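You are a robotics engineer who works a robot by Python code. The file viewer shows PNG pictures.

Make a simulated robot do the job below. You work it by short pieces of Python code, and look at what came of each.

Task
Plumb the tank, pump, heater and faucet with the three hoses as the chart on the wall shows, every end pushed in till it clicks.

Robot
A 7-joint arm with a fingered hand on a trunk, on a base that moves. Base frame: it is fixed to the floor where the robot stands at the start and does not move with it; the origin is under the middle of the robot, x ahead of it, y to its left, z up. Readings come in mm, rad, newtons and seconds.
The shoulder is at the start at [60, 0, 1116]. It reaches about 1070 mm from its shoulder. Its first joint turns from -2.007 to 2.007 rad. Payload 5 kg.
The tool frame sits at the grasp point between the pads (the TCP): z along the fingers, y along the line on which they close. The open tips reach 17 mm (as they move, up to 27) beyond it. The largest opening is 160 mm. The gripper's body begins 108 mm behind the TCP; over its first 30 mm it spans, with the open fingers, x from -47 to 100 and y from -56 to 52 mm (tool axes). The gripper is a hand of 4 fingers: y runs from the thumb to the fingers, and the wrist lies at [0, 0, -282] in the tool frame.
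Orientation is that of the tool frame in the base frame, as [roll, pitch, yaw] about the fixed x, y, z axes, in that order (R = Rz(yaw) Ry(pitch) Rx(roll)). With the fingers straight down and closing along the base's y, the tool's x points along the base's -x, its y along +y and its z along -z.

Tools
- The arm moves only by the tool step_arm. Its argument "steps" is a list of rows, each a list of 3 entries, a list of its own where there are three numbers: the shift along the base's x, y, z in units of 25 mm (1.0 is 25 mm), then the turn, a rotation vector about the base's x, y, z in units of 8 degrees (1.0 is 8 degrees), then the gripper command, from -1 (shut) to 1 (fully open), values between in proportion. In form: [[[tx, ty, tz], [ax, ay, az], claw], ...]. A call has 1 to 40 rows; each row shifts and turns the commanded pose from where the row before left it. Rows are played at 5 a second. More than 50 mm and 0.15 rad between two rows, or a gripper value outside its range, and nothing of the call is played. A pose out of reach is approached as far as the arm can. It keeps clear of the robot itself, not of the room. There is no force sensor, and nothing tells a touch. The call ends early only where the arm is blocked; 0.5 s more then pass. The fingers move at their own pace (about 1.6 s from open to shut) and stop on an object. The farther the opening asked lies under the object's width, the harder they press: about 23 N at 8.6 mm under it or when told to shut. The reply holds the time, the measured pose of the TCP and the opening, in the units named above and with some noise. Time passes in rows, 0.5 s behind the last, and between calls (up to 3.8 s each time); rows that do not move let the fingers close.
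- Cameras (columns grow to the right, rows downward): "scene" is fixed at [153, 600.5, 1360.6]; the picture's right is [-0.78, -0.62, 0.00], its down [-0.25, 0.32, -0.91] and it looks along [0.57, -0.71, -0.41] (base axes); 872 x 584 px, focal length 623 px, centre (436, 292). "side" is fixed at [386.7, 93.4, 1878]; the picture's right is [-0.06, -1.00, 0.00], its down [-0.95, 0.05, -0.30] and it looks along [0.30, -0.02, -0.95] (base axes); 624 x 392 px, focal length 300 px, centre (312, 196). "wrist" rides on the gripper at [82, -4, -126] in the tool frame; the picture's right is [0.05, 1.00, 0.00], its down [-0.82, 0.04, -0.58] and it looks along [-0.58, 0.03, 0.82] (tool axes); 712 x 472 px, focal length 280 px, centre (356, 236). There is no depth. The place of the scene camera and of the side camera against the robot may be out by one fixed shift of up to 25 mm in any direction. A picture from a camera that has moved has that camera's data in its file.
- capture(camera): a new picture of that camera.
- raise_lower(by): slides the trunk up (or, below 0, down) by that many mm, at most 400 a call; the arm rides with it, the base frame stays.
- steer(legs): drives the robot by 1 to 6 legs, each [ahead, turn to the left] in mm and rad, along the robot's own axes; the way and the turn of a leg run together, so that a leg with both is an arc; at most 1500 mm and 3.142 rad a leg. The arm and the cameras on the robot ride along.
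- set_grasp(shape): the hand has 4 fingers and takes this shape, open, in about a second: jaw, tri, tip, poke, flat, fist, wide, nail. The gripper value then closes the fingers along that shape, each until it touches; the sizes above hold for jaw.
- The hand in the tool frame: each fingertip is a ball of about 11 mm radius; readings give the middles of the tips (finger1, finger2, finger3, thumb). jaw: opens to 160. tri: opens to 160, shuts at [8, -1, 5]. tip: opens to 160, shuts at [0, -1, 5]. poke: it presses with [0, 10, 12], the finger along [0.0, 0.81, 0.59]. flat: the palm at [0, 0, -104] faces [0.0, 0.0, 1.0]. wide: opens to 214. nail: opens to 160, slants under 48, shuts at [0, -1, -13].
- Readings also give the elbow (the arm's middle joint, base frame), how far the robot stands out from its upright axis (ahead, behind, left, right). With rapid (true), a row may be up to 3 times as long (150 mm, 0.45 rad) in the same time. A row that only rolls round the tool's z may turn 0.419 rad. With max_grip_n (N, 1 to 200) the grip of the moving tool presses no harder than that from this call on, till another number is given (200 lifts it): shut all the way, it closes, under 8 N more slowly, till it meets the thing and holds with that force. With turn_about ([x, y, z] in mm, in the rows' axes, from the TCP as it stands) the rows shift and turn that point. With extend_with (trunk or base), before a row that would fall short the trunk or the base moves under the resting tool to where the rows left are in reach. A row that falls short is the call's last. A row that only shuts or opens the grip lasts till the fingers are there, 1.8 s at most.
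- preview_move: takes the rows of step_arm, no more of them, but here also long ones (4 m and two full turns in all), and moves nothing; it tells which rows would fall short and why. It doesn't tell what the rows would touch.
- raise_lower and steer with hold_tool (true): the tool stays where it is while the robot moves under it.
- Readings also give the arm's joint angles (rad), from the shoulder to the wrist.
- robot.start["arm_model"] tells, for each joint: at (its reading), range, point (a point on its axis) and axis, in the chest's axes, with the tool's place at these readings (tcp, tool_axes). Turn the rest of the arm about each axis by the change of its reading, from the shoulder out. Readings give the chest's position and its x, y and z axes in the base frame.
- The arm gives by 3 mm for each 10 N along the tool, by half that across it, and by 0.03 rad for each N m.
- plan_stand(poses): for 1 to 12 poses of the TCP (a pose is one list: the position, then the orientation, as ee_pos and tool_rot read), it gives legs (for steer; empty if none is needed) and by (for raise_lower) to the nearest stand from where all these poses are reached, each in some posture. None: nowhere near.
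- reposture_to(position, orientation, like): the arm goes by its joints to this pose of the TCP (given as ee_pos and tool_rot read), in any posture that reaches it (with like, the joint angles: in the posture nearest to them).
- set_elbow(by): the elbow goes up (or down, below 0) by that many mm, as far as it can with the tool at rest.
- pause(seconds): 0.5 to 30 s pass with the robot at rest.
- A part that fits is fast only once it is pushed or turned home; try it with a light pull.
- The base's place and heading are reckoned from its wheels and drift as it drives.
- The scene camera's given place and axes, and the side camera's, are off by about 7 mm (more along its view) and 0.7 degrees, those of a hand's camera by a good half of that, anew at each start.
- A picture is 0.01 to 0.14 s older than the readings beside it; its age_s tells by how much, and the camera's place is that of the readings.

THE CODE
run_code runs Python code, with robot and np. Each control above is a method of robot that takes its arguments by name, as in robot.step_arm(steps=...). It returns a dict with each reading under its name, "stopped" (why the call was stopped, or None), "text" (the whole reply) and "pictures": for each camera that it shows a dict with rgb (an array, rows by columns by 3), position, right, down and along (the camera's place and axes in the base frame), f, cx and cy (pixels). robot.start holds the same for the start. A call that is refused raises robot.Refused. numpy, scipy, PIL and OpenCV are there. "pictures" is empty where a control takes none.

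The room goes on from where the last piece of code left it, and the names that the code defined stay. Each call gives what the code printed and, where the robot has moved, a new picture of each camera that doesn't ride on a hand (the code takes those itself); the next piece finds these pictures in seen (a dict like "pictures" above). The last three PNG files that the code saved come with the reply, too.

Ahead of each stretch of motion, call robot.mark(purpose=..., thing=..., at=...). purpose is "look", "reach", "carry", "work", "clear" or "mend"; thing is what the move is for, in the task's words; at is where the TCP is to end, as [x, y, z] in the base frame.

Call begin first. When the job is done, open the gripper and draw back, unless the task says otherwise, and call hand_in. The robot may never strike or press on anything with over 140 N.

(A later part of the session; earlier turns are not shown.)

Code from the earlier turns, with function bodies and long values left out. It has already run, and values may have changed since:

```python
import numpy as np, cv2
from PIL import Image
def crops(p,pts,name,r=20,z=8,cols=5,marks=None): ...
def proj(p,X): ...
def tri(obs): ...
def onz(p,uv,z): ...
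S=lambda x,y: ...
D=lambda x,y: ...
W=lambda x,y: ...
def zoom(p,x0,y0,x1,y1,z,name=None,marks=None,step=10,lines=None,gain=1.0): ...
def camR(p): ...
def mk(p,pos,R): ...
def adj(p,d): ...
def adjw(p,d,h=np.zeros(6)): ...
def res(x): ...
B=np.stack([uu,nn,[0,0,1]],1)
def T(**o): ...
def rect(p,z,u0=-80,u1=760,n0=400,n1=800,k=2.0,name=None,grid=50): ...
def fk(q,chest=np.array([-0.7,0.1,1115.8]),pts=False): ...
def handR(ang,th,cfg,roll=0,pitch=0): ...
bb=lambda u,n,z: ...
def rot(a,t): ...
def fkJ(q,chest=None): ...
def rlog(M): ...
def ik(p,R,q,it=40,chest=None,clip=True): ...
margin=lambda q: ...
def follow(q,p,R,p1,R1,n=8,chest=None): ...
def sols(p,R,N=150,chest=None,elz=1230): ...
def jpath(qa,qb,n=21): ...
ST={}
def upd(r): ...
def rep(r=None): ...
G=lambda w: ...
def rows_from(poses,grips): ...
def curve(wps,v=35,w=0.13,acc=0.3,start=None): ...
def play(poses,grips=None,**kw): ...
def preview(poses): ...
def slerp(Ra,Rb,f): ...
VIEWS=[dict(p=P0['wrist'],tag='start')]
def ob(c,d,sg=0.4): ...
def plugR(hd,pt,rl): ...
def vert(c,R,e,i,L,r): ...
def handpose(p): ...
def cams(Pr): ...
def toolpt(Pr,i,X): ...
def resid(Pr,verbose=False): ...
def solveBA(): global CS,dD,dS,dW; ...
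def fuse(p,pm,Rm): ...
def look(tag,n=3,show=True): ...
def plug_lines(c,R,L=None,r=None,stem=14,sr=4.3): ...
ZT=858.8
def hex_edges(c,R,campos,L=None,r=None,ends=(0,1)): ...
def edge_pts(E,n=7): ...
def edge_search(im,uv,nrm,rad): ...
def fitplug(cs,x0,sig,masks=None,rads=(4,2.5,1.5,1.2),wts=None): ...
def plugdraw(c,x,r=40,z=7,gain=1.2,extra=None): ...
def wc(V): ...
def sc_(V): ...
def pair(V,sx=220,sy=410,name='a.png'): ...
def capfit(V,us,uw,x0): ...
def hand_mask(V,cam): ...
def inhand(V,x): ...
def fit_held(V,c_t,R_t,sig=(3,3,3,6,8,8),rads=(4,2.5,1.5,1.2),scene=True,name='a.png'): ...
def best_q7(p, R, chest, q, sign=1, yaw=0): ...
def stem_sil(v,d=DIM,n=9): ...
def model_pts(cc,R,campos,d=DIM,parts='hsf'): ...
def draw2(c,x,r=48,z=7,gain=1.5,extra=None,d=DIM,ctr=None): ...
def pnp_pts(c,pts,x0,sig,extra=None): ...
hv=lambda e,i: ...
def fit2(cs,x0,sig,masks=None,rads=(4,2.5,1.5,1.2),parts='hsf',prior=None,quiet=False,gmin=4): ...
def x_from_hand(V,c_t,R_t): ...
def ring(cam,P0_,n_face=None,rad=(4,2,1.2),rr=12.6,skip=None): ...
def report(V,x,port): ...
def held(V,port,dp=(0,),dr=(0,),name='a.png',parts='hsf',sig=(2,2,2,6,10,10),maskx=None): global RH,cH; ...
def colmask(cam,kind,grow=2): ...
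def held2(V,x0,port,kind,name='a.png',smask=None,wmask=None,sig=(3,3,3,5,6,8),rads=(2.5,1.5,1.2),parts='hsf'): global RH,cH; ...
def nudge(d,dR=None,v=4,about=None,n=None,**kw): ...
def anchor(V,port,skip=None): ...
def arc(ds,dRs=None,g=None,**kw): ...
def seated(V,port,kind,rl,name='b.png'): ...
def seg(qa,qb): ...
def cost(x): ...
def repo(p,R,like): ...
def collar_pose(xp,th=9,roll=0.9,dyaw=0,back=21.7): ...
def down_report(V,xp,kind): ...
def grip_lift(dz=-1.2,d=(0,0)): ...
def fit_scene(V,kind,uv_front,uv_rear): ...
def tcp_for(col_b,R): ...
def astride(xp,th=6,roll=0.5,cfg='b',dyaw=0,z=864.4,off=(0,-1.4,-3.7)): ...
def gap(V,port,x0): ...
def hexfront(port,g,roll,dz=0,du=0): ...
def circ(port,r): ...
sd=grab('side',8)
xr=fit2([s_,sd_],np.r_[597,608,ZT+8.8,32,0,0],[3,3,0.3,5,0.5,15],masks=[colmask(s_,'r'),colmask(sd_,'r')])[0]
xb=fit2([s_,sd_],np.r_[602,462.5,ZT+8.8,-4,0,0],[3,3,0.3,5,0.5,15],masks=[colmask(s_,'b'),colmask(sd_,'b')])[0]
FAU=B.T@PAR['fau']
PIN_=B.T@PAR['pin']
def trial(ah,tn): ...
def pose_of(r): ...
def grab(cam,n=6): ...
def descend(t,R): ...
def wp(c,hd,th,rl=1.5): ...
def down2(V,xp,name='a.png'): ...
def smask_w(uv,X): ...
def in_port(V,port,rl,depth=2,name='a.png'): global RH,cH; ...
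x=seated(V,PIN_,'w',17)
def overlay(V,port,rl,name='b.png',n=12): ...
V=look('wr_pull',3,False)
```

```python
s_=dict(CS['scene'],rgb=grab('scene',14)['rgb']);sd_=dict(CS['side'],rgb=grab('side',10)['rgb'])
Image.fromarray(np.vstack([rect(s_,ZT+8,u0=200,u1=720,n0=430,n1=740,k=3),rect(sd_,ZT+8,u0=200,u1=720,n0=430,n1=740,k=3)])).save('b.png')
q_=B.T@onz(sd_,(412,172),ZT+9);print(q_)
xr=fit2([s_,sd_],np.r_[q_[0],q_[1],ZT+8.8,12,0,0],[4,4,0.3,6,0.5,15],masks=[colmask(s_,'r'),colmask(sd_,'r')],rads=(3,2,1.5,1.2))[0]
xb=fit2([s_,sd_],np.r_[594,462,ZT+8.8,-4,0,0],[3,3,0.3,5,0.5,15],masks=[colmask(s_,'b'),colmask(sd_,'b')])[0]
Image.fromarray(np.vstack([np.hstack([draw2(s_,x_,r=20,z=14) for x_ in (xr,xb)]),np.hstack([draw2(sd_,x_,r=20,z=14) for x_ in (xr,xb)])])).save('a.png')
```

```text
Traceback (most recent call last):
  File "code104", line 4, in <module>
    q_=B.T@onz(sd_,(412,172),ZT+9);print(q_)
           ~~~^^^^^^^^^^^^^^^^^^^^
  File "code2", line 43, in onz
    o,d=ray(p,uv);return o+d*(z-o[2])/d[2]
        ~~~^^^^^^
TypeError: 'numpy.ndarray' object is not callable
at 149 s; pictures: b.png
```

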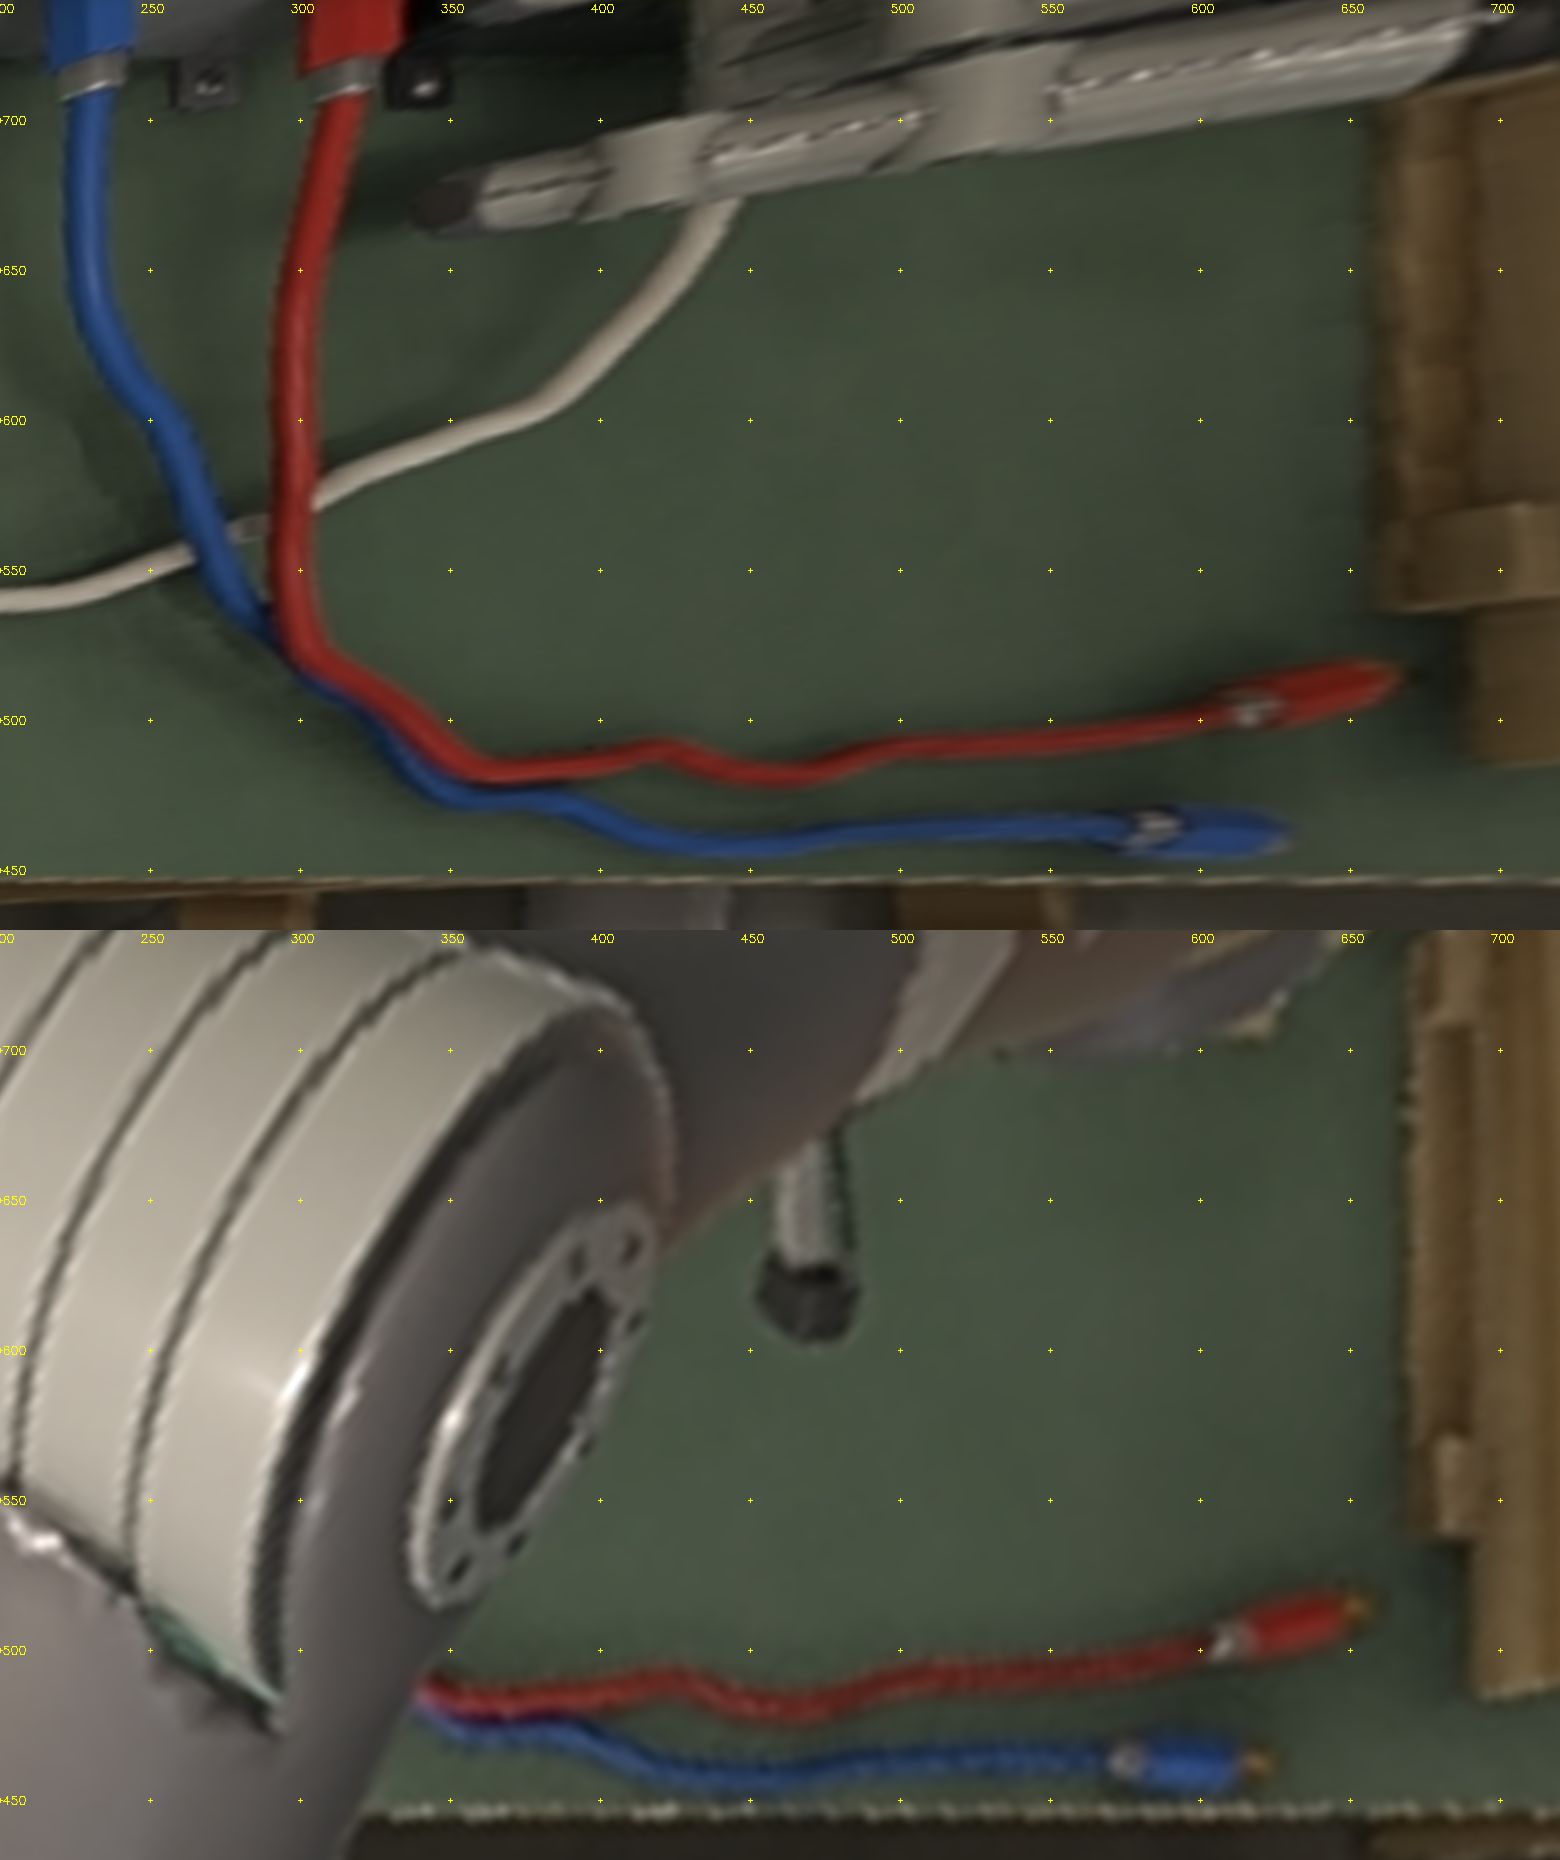

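```python
def ray(p,uv):
    d=np.array(p['along'])+np.array(p['right'])*(uv[0]-p['cx'])/p['f']+np.array(p['down'])*(uv[1]-p['cy'])/p['f']
    return np.array(p['position'],float),d/np.linalg.norm(d)
print(proj(sd_,onz(sd_,(412,172),ZT+9)))
xr=fit2([s_,sd_],np.r_[629,508,ZT+8.8,15,0,0],[4,4,0.3,6,0.5,15],masks=[colmask(s_,'r'),colmask(sd_,'r')],rads=(3,2,1.5,1.2))[0]
xb=fit2([s_,sd_],np.r_[594,462,ZT+8.8,-4,0,0],[3,3,0.3,5,0.5,15],masks=[colmask(s_,'b'),colmask(sd_,'b')])[0]
Image.fromarray(np.vstack([np.hstack([draw2(s_,x_,r=20,z=14) for x_ in (xr,xb)]),np.hstack([draw2(sd_,x_,r=20,z=14) for x_ in (xr,xb)])])).save('a.png')
# thumb outline from an earlier close picture (hand astride the white left plug)
Vw=VIEWS[36];t_,R_=handpose(Vw['p']);sw=sc_(Vw)
def on_tool_x(uv,xo):
    o,d=ray(sw,uv);o=R_.T@(o-t_);d=R_.T@d;return o+d*(xo-o[0])/d[0]
for nm,uv,xo in [('thumb knuckle disc',(321.6,478.7),-12),('  its bottom',(321.6,490),-12),('finger knuckle disc',(408.5,480.2),-10),('  its bottom',(408.5,489),-10),('thumb mid knuckle',(302,451),-14)]: print(nm,on_tool_x(uv,xo).round(1))
zoom(sw,280,420,440,510,10,'b.png',gain=1.3)
```

```text
[412. 172.]
plug [627.7  506.98 867.95  15.56   0.4   -9.32] sd [0.59 0.21 0.26 0.71 0.46 1.91] rms 0.59 177
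plug [593.16 456.67 867.36   3.63  -0.12 -42.13] sd [0.57 0.36 0.27 0.97 0.46 2.89] rms 0.82 153
thumb knuckle disc [-12.  -48.7 -19.8]
  its bottom [-12.  -49.7  -5. ]
finger knuckle disc [-10.   47.6 -19. ]
  its bottom [-10.   47.4  -7.6]
thumb mid knuckle [-14.  -67.3 -55.8]
at 149 s; pictures: a.png, b.png
```

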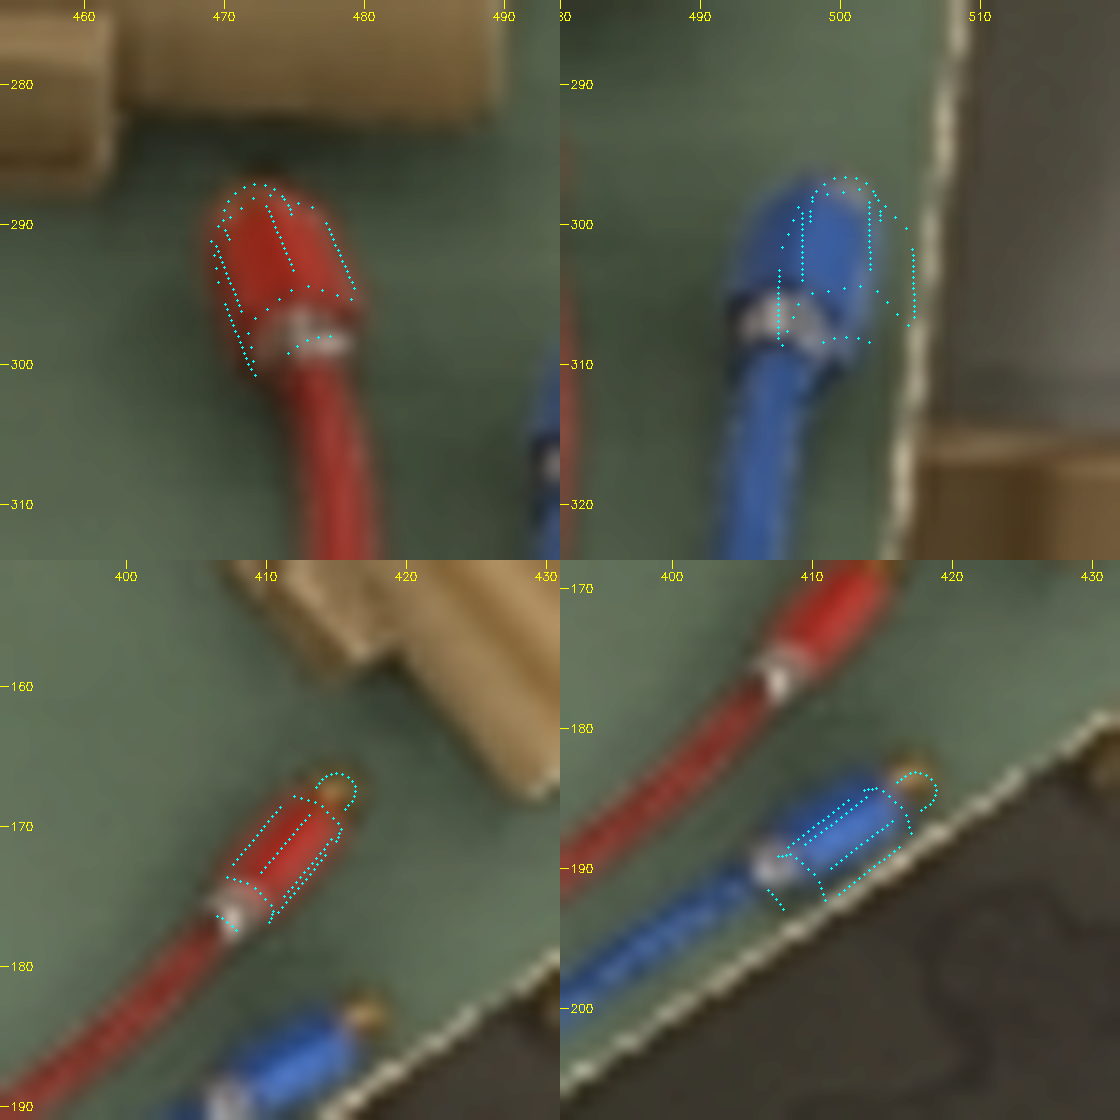

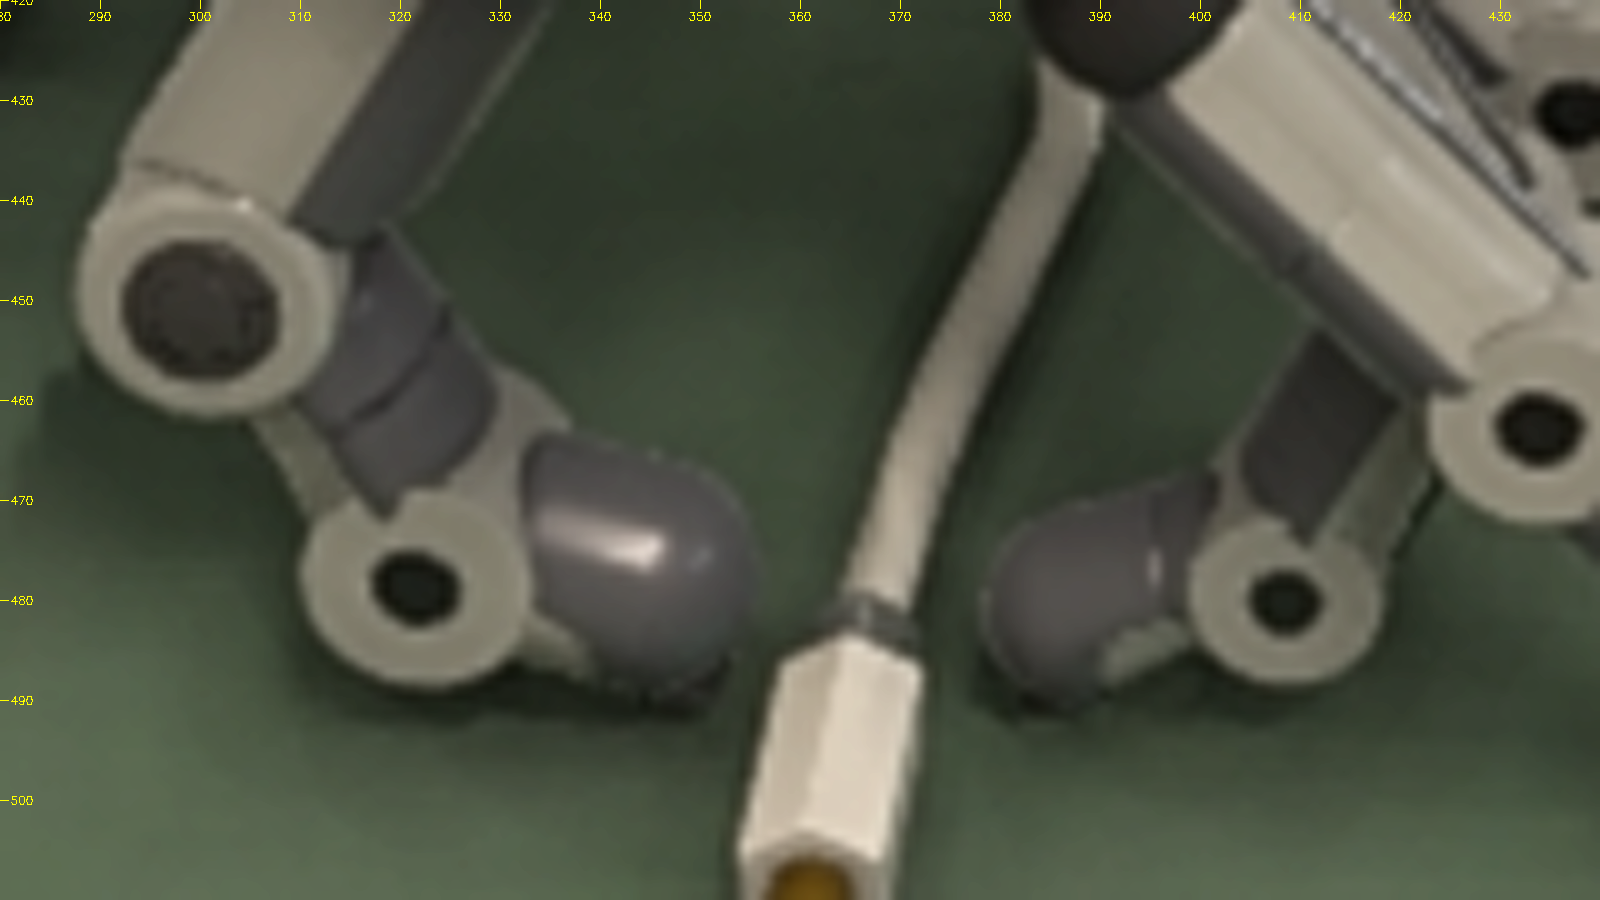

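```python
Vw=VIEWS[42];t_,R_=handpose(Vw['p']);sw=sc_(Vw)
def on_tool_y(uv,yo):
    o,d=ray(sw,uv);o=R_.T@(o-t_);d=R_.T@d;return o+d*(yo-o[1])/d[1]
for uv in [(190,345),(188,376),(207,345),(193,410)]: print(uv,on_tool_y(uv,8).round(0))
sv=sc_(VIEWS[44]);
Image.fromarray(np.hstack([zoom(sw,170,300,290,440,6,gain=1.4),zoom(sc_(VIEWS[41]),280,180,400,320,6,gain=1.4)])).save('a.png')
Image.fromarray(np.hstack([zoom(sc_(VIEWS[49]),285,185,385,285,8,gain=1.4),zoom(dict(CS['side'],rgb=sd['rgb']),335,85,385,135,16,gain=1.3)])).save('b.png')
```

```text
(190, 345) [ -62.    8. -161.]
(188, 376) [ -63.    8. -127.]
(207, 345) [ -46.    8. -165.]
(193, 410) [-57.   8. -89.]
at 149 s; pictures: a.png, b.png
```

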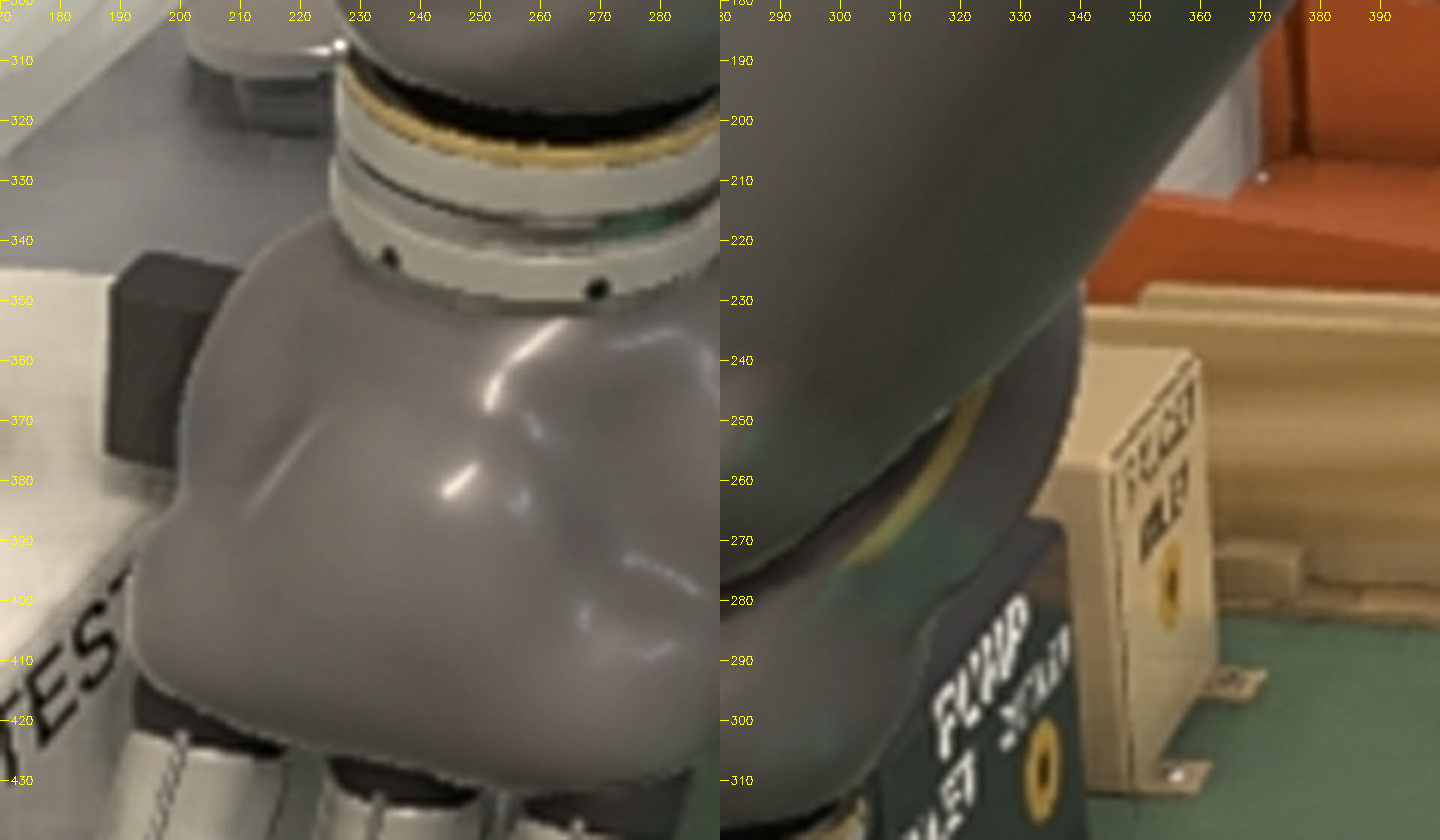

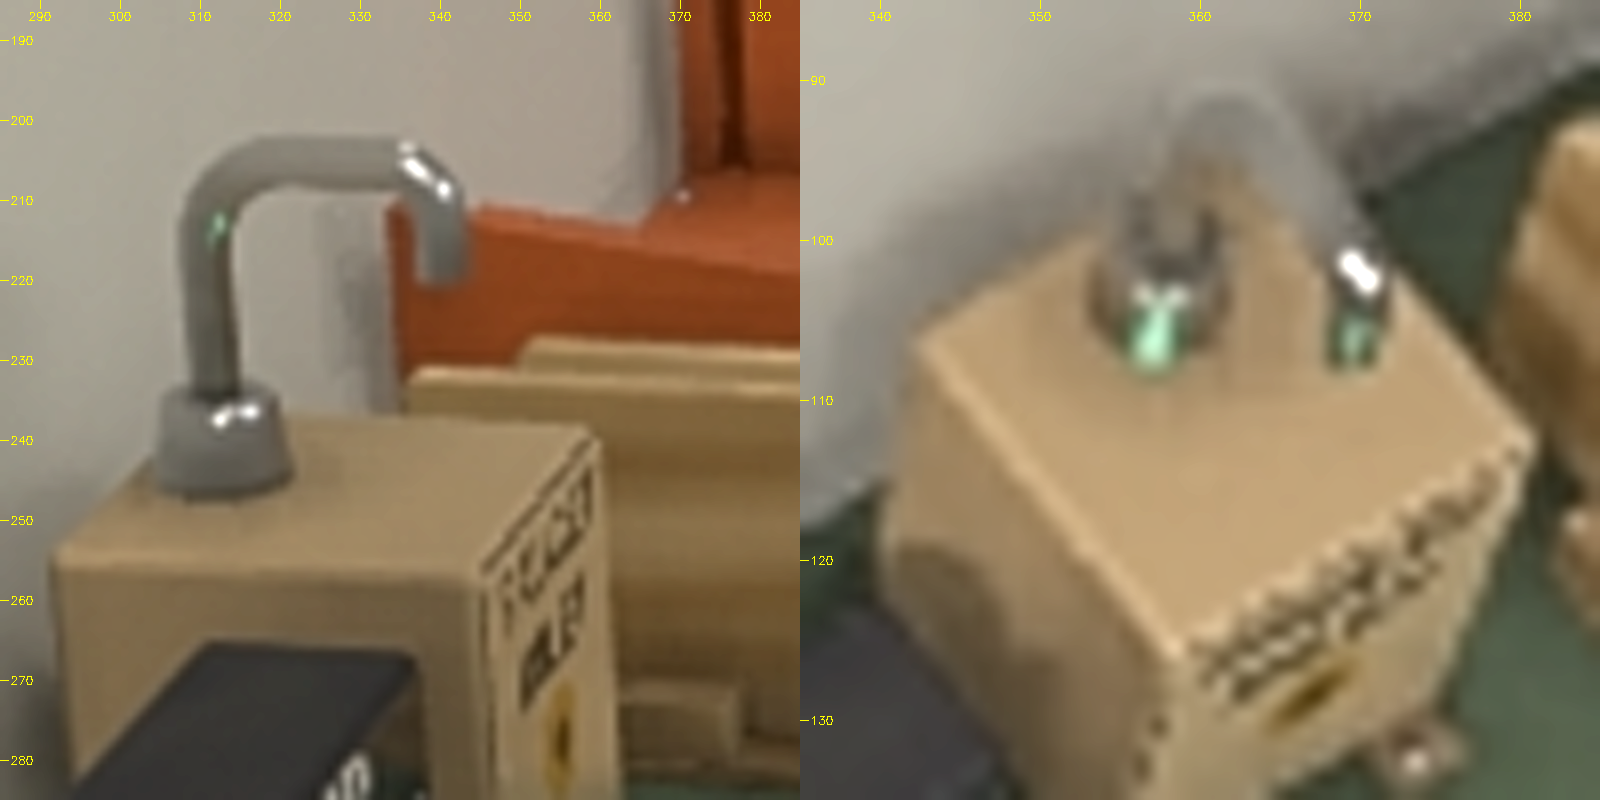

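```python
xr=np.r_[628.0,507.2,ZT+8.8,15.6,0,-5]
xb=fit2([s_,sd_],np.r_[594,462.5,ZT+8.8,-7,0,3],[2,1,0.3,3,0.5,5],masks=[colmask(s_,'b'),colmask(sd_,'b')],rads=(1.5,1.2))[0]
tR,RR_=astride(xr,dyaw=17.5,roll=-1.2,z=865.2,off=(-0.5,-1.4,-3.7))
tipB=xb[:3]+25*np.array([np.cos(np.radians(xb[3])),np.sin(np.radians(xb[3])),0])
print('blue nose centre in tool',(RR_.T@(B@tipB-tR)).round(1))
p0,R0=ST['p'].copy(),ST['R'].copy()
up=-R0[:,2]
robot.mark(purpose='clear',thing='white hose end in pump INLET',at=list(np.round(p0+22*up,1)))
pA=p0+B@[0,1.5,0]
play([(pA,R0)]*2+[(pA+7*up,R0),(pA+22*up+B@[0,-4,0],R0)],G(25),max_grip_n=200)
robot.mark(purpose='reach',thing='red hose, right end',at=list(np.round(tR,1)))
ps=curve([(bb(430,620,952),handR(80,7,'b',7)),(bb(555,530,935),handR(45,6,'b',1)),(tR+B@[-4,2,40],handR(34,6,'b',-1)),(tR+[0,0,22],RR_)],v=32,w=0.14,acc=0.35)+descend(tR,RR_)
play(ps,G(25))
V=look('RRdown2',3,False)
xr2,cH,RH=down2(V,xr)
zoom(V['p'],0,0,712,472,2,'w.png',step=50);
```

```text
plug [592.81 462.34 867.39  -7.24  -0.2    1.16] sd [0.55 0.18 0.26 0.76 0.46 1.75] rms 0.66 170
blue nose centre in tool [ 14.1 -42.4  -2.8]
t 150.7 stopped None bench [371.8 675.3 928.9] meas-cmd [-0.6 -1.2  0.6] rot(deg) [ 0.1  -0.24  0.33] w 23.2
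  q [-0.321, 0.874, -0.578, 1.669, -1.936, -1.103, 0.522] tips [[29.3, 118.5, -9.1], [0.1, 23.8, -10.5], [-30.1, 122.1, -11.6], [-0.1, -24.2, -13.8]] chest z 1233.4
t 154.2 stopped None bench [607.  502.7 864.6] meas-cmd [ 0.5  0.2 -0.6] rot(deg) [-0.3   0.19 -0.02] w 23.7
  q [-0.103, 1.094, -0.794, 1.632, -1.862, -0.899, 1.126] tips [[30.5, 122.4, -12.7], [0.1, 23.8, -10.5], [-29.7, 125.0, -14.3], [-0.1, -24.2, -13.8]] chest z 1233.3
view 55 fused-cmd [ 0.08 -0.32 -0.66] [-0.29  0.23 -0.01]
plug [626.59 506.37 867.61  14.15   0.6   -0.32] sd [0.11 0.09 0.05 0.26 0.24 0.79] rms 0.61 79
in hand: centre [-19.3  -7.5  -1. ] tilt 5.5 side -19.0
collar in hand [ 1.  -0.5 -2.9]
tips [array([513.1, 587.6,  12.6]), array([592.5, 521.7,  15.6]), array([561.7, 622.5,  20. ]), array([618.5, 481.5,  20. ])]
at 154 s; pictures: scene, side, a.png, w.png
```

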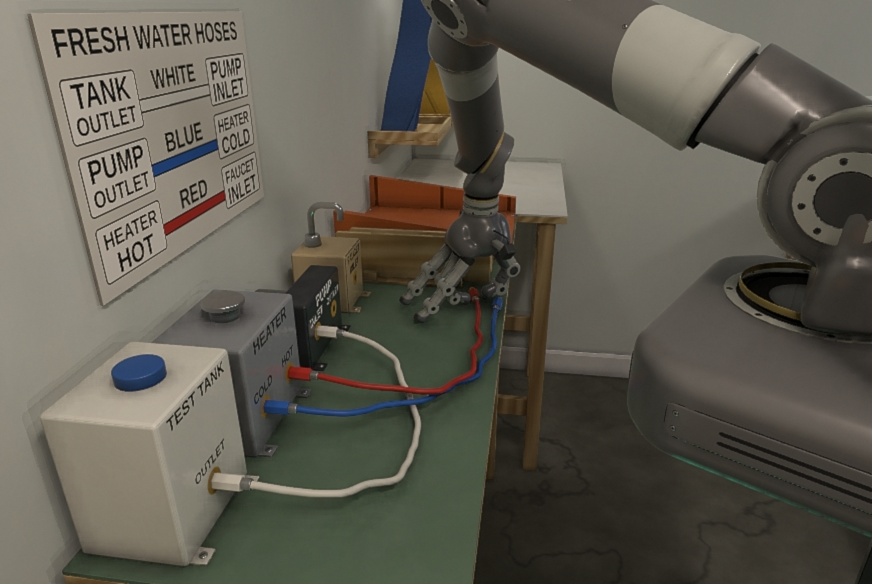

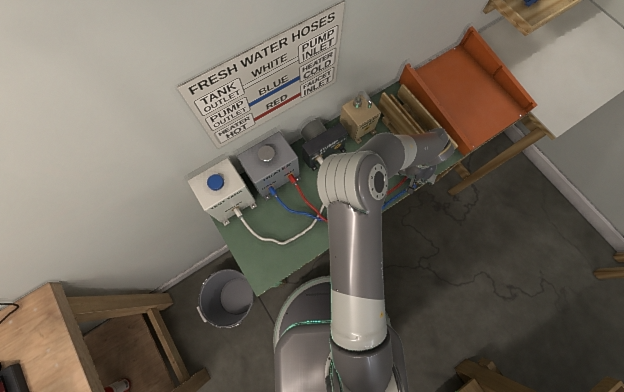

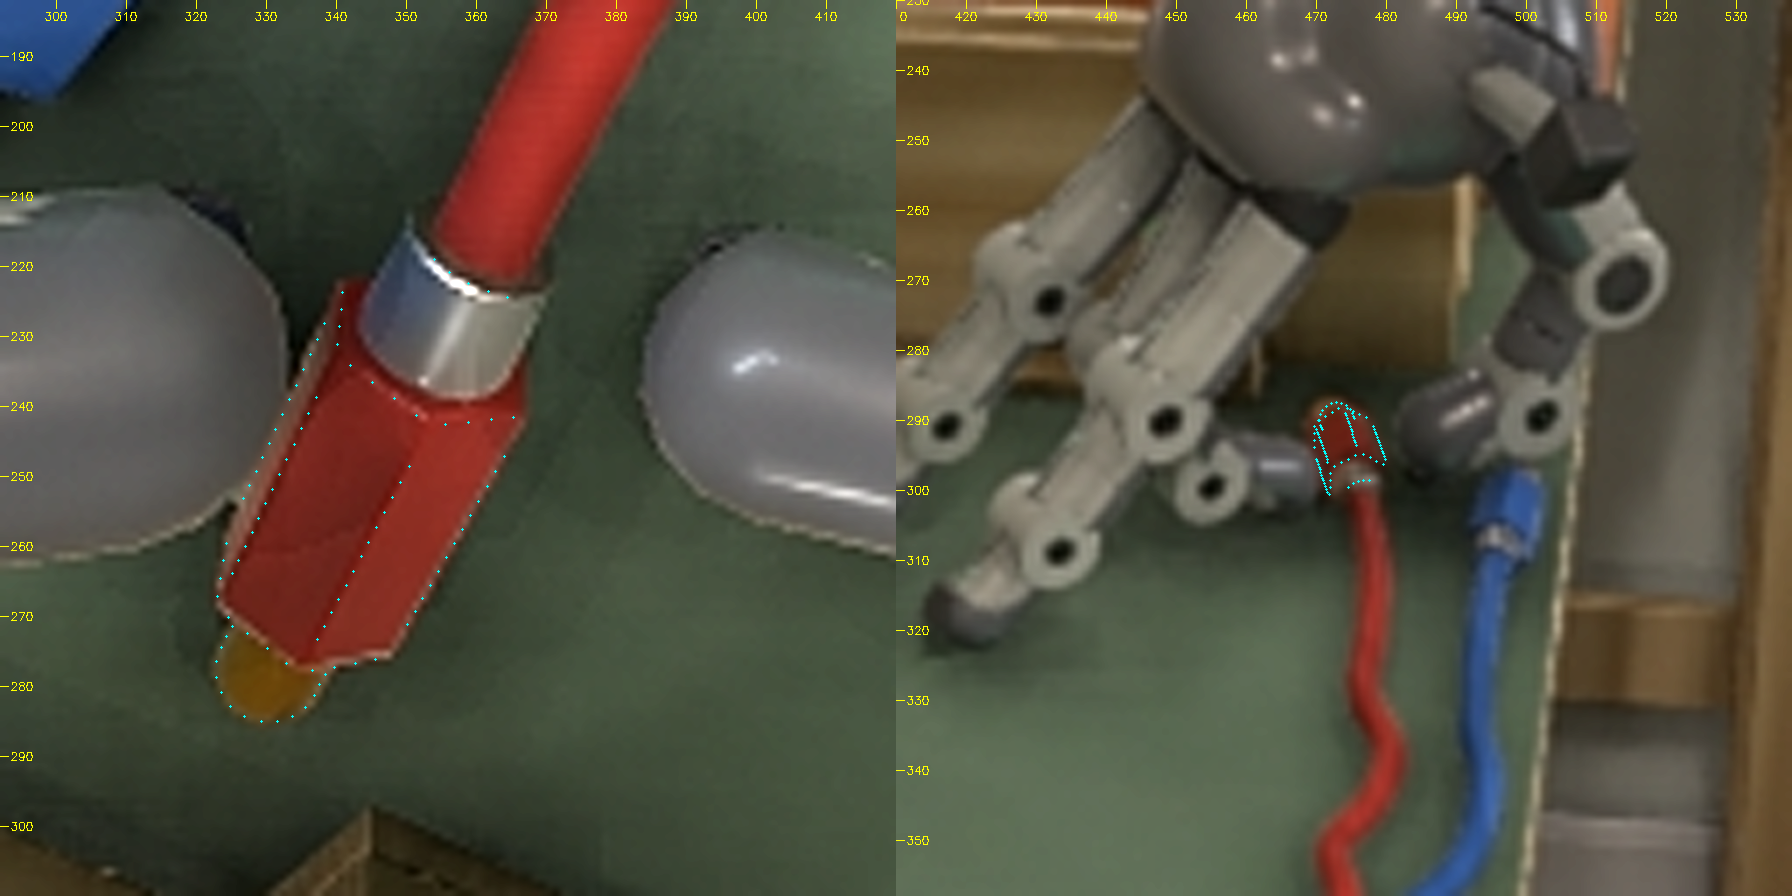

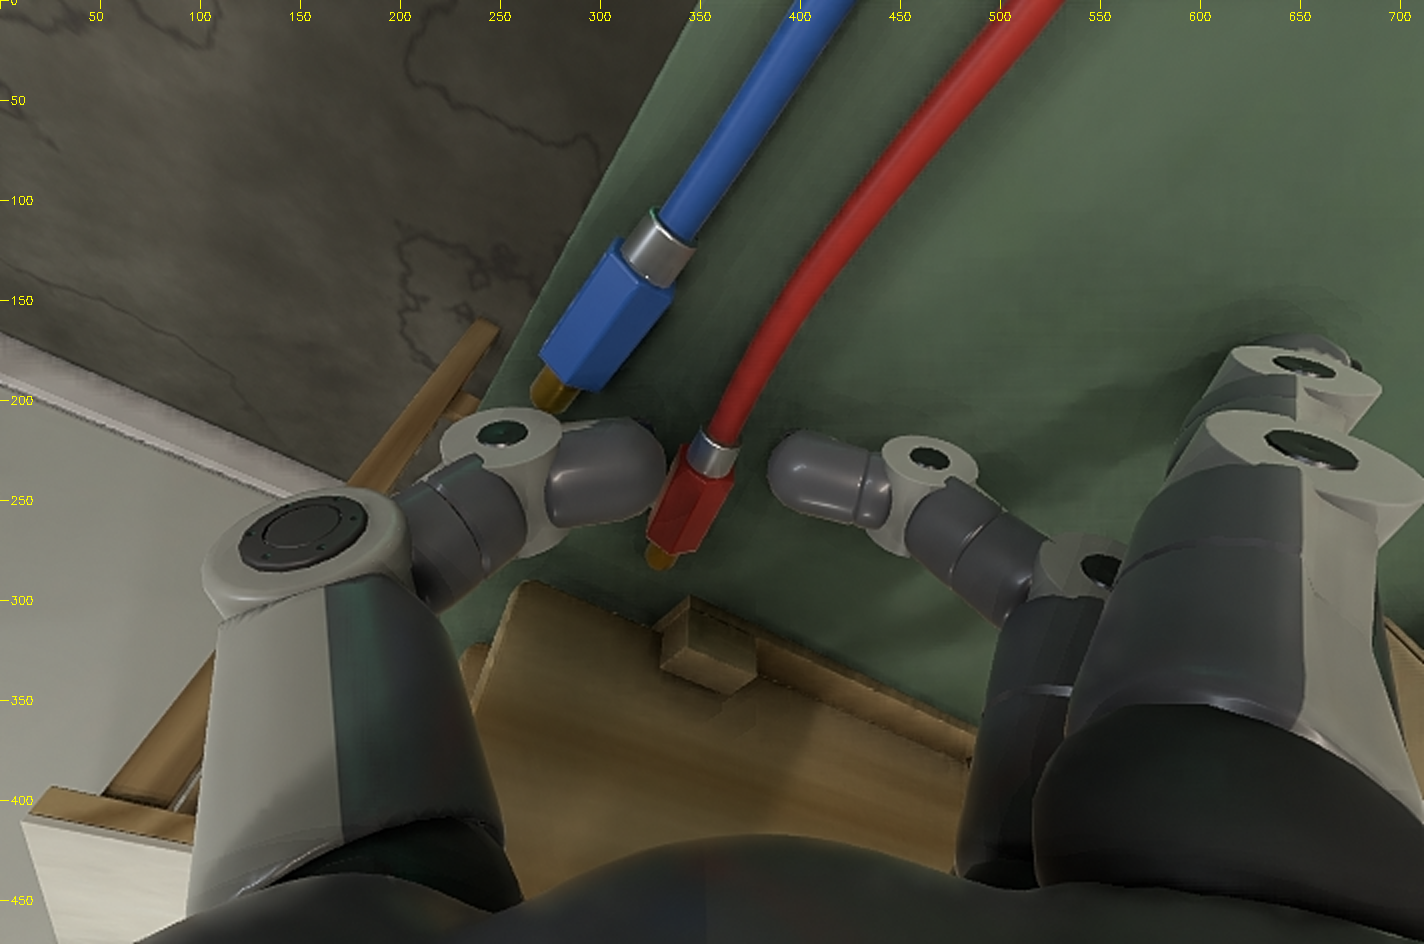

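```python
xb2=fit2([wc(V)],xb,[3,3,0.05,4,0.5,8],masks=[hand_mask(V,wc(V))],rads=(5,3,1.5,1.2))[0]
p1=ST['p']+ST['R']@[1.2,1.0,0]+[0,0,-1.3];R_=ST['R']
play([(p1,R_)]*3,[ST['g'],-1,-1],max_grip_n=8)
COL=np.array([0.0,-2.5,-4.0])
end=wp([FAU[0]-1.5,657,897.5],98,10,3)
if ST['w']>3:
    robot.mark(purpose='carry',thing='red hose end to faucet INLET',at=list(np.round(end[0],1)))
    play([(p1+[0,0,8],R_),(p1+B@[0,1,16],R_),(p1+B@[-1,3,24],R_)],-1)
V=look('rr_lift2',3,False)
Image.fromarray(np.vstack([zoom(V['p'],230,150,480,300,5,gain=1.2),zoom(V['scene'],310,230,560,370,5,gain=1.3)])).save('a.png')
```

```text
plug [592.6  460.87 867.39  -2.78   0.    -1.  ] sd [0.08 0.04 0.05 0.22 0.29 0.37] rms 0.85 101
t 156.0 stopped None bench [603.6 503.5 866.3] meas-cmd [-1.3  0.8  2.5] rot(deg) [ 0.53  1.01 -0.02] w 4.4
  q [-0.091, 1.087, -0.784, 1.634, -1.852, -0.908, 1.119] tips [[29.5, 113.7, -4.3], [0.3, 9.9, -12.4], [-30.3, 108.4, -3.1], [-0.6, -16.9, -13.9]] chest z 1233.4
t 157.1 stopped None bench [604.5 504.2 886.8] meas-cmd [ 0.6 -1.4 -1. ] rot(deg) [-0.22  0.18 -0.07] w 2.4
  q [-0.124, 1.056, -0.819, 1.646, -1.881, -0.929, 1.154] tips [[30.3, 106.2, -1.0], [0.3, 9.9, -12.4], [-29.8, 94.2, 5.8], [-0.6, -16.9, -13.9]] chest z 1233.3
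view 56 fused-cmd [ 0.74 -1.88 -1.13] [-0.18  0.24 -0.08]
at 157 s; pictures: scene, side, a.png
```

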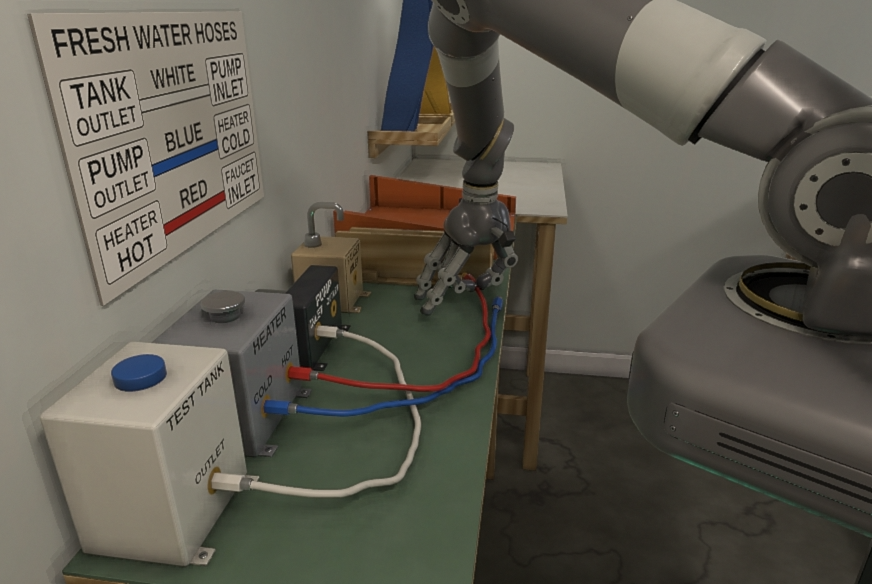

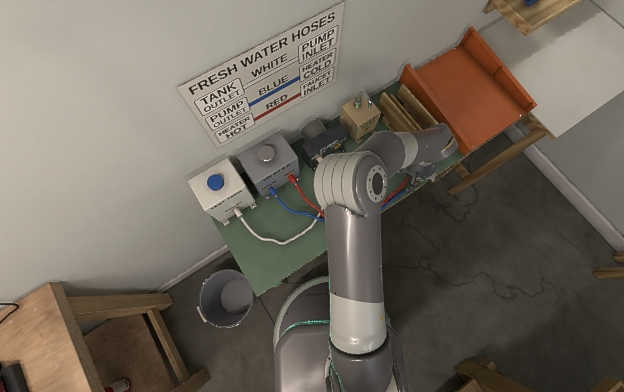

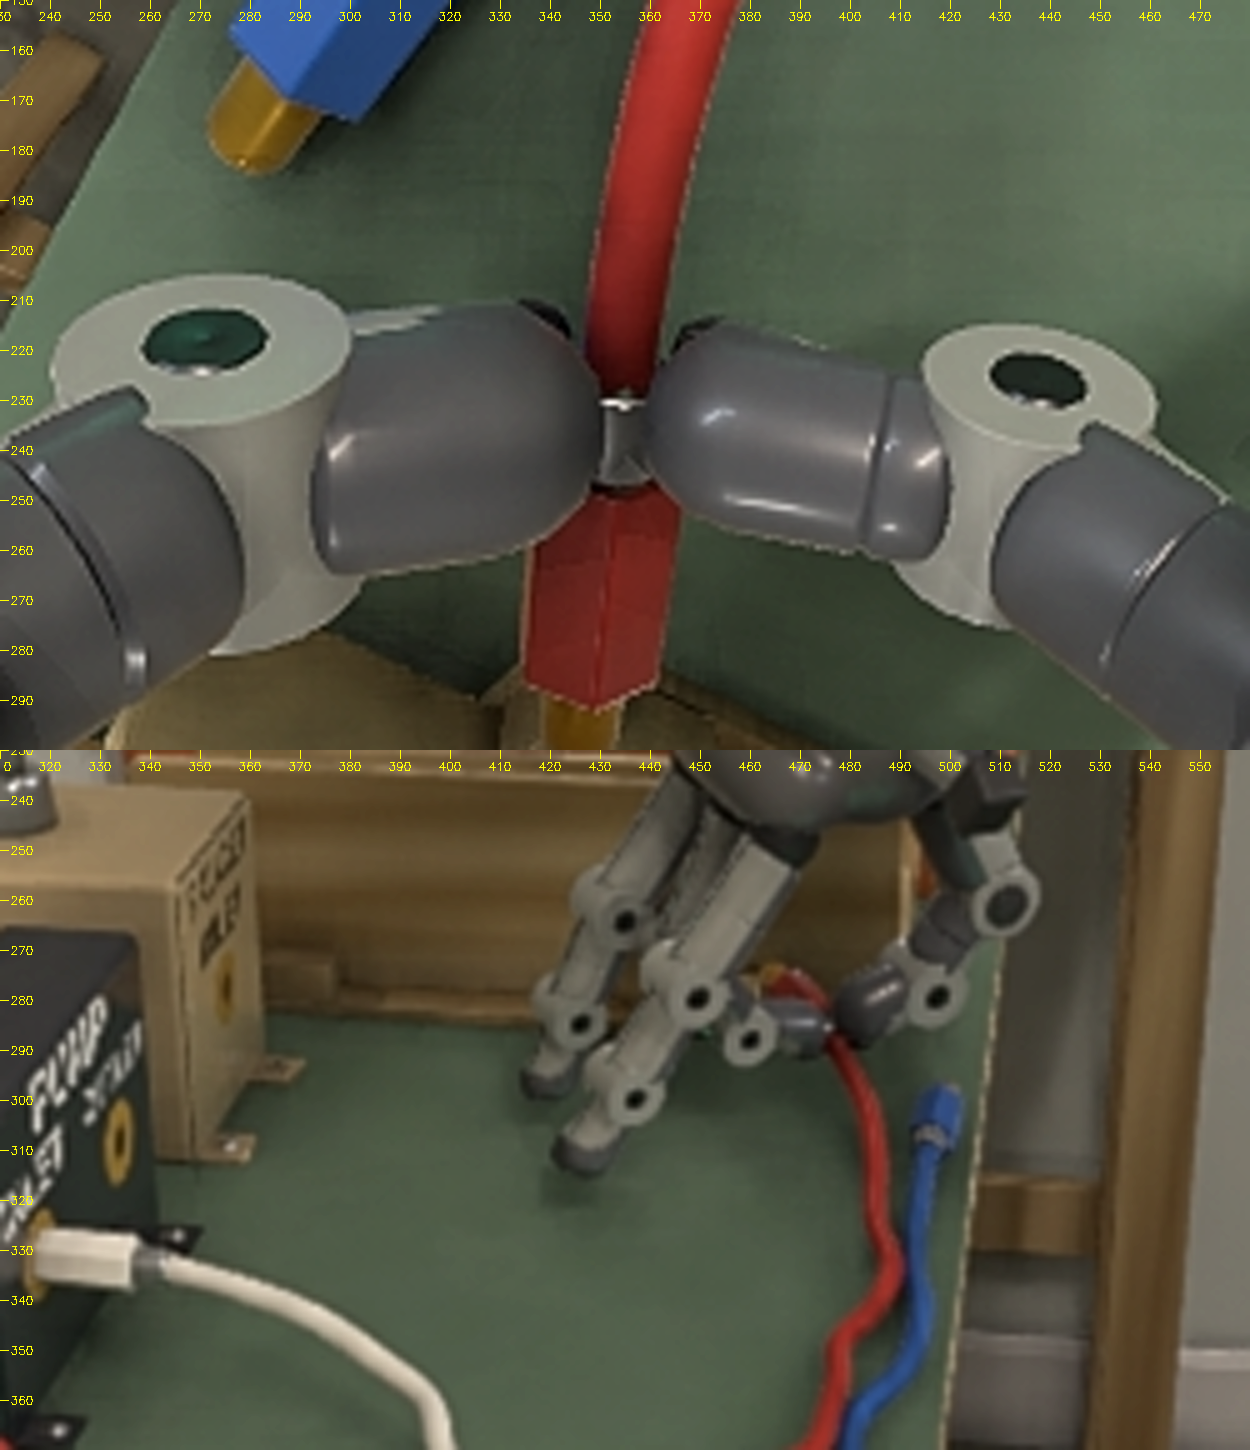

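```python
COL=np.array([-2.0,-2.7,-3.0])
end=wp([FAU[0]-1.5,657,897.0],97,10,3)
ps=curve([wp([601,560,898],46,10,1),wp([592,620,899],69,11,3),end],v=14,w=0.09,acc=0.3);print(len(ps));preview(ps)
play(ps,-1)
V=look('rr_pre',3,True)
pair(V,280,220)
```

```text
17
every row is in reach
fingertips at the last pose, as now bent (base frame): [[767.0, -108.0, 895.0], [848.0, -169.0, 906.0], [822.0, -81.0, 899.0], [864.0, -190.0, 907.0]]
t 160.8 stopped None bench [578.2 654.6 894.3] meas-cmd [ 0.2 -0.6  0.5] rot(deg) [ 0.03 -0.37 -0.05] w 2.4
  q [-0.026, 1.112, -0.606, 1.281, -1.936, -1.14, 0.407] tips [[29.6, 100.6, 1.8], [0.3, 9.9, -12.4], [-29.8, 94.2, 5.8], [-0.6, -16.9, -13.9]] chest z 1233.3
view 57 fused-cmd [ 0.39 -0.47 -0.08] [ 0.02 -0.3  -0.1 ]
at 161 s; pictures: scene, side, w.png, a.png
```

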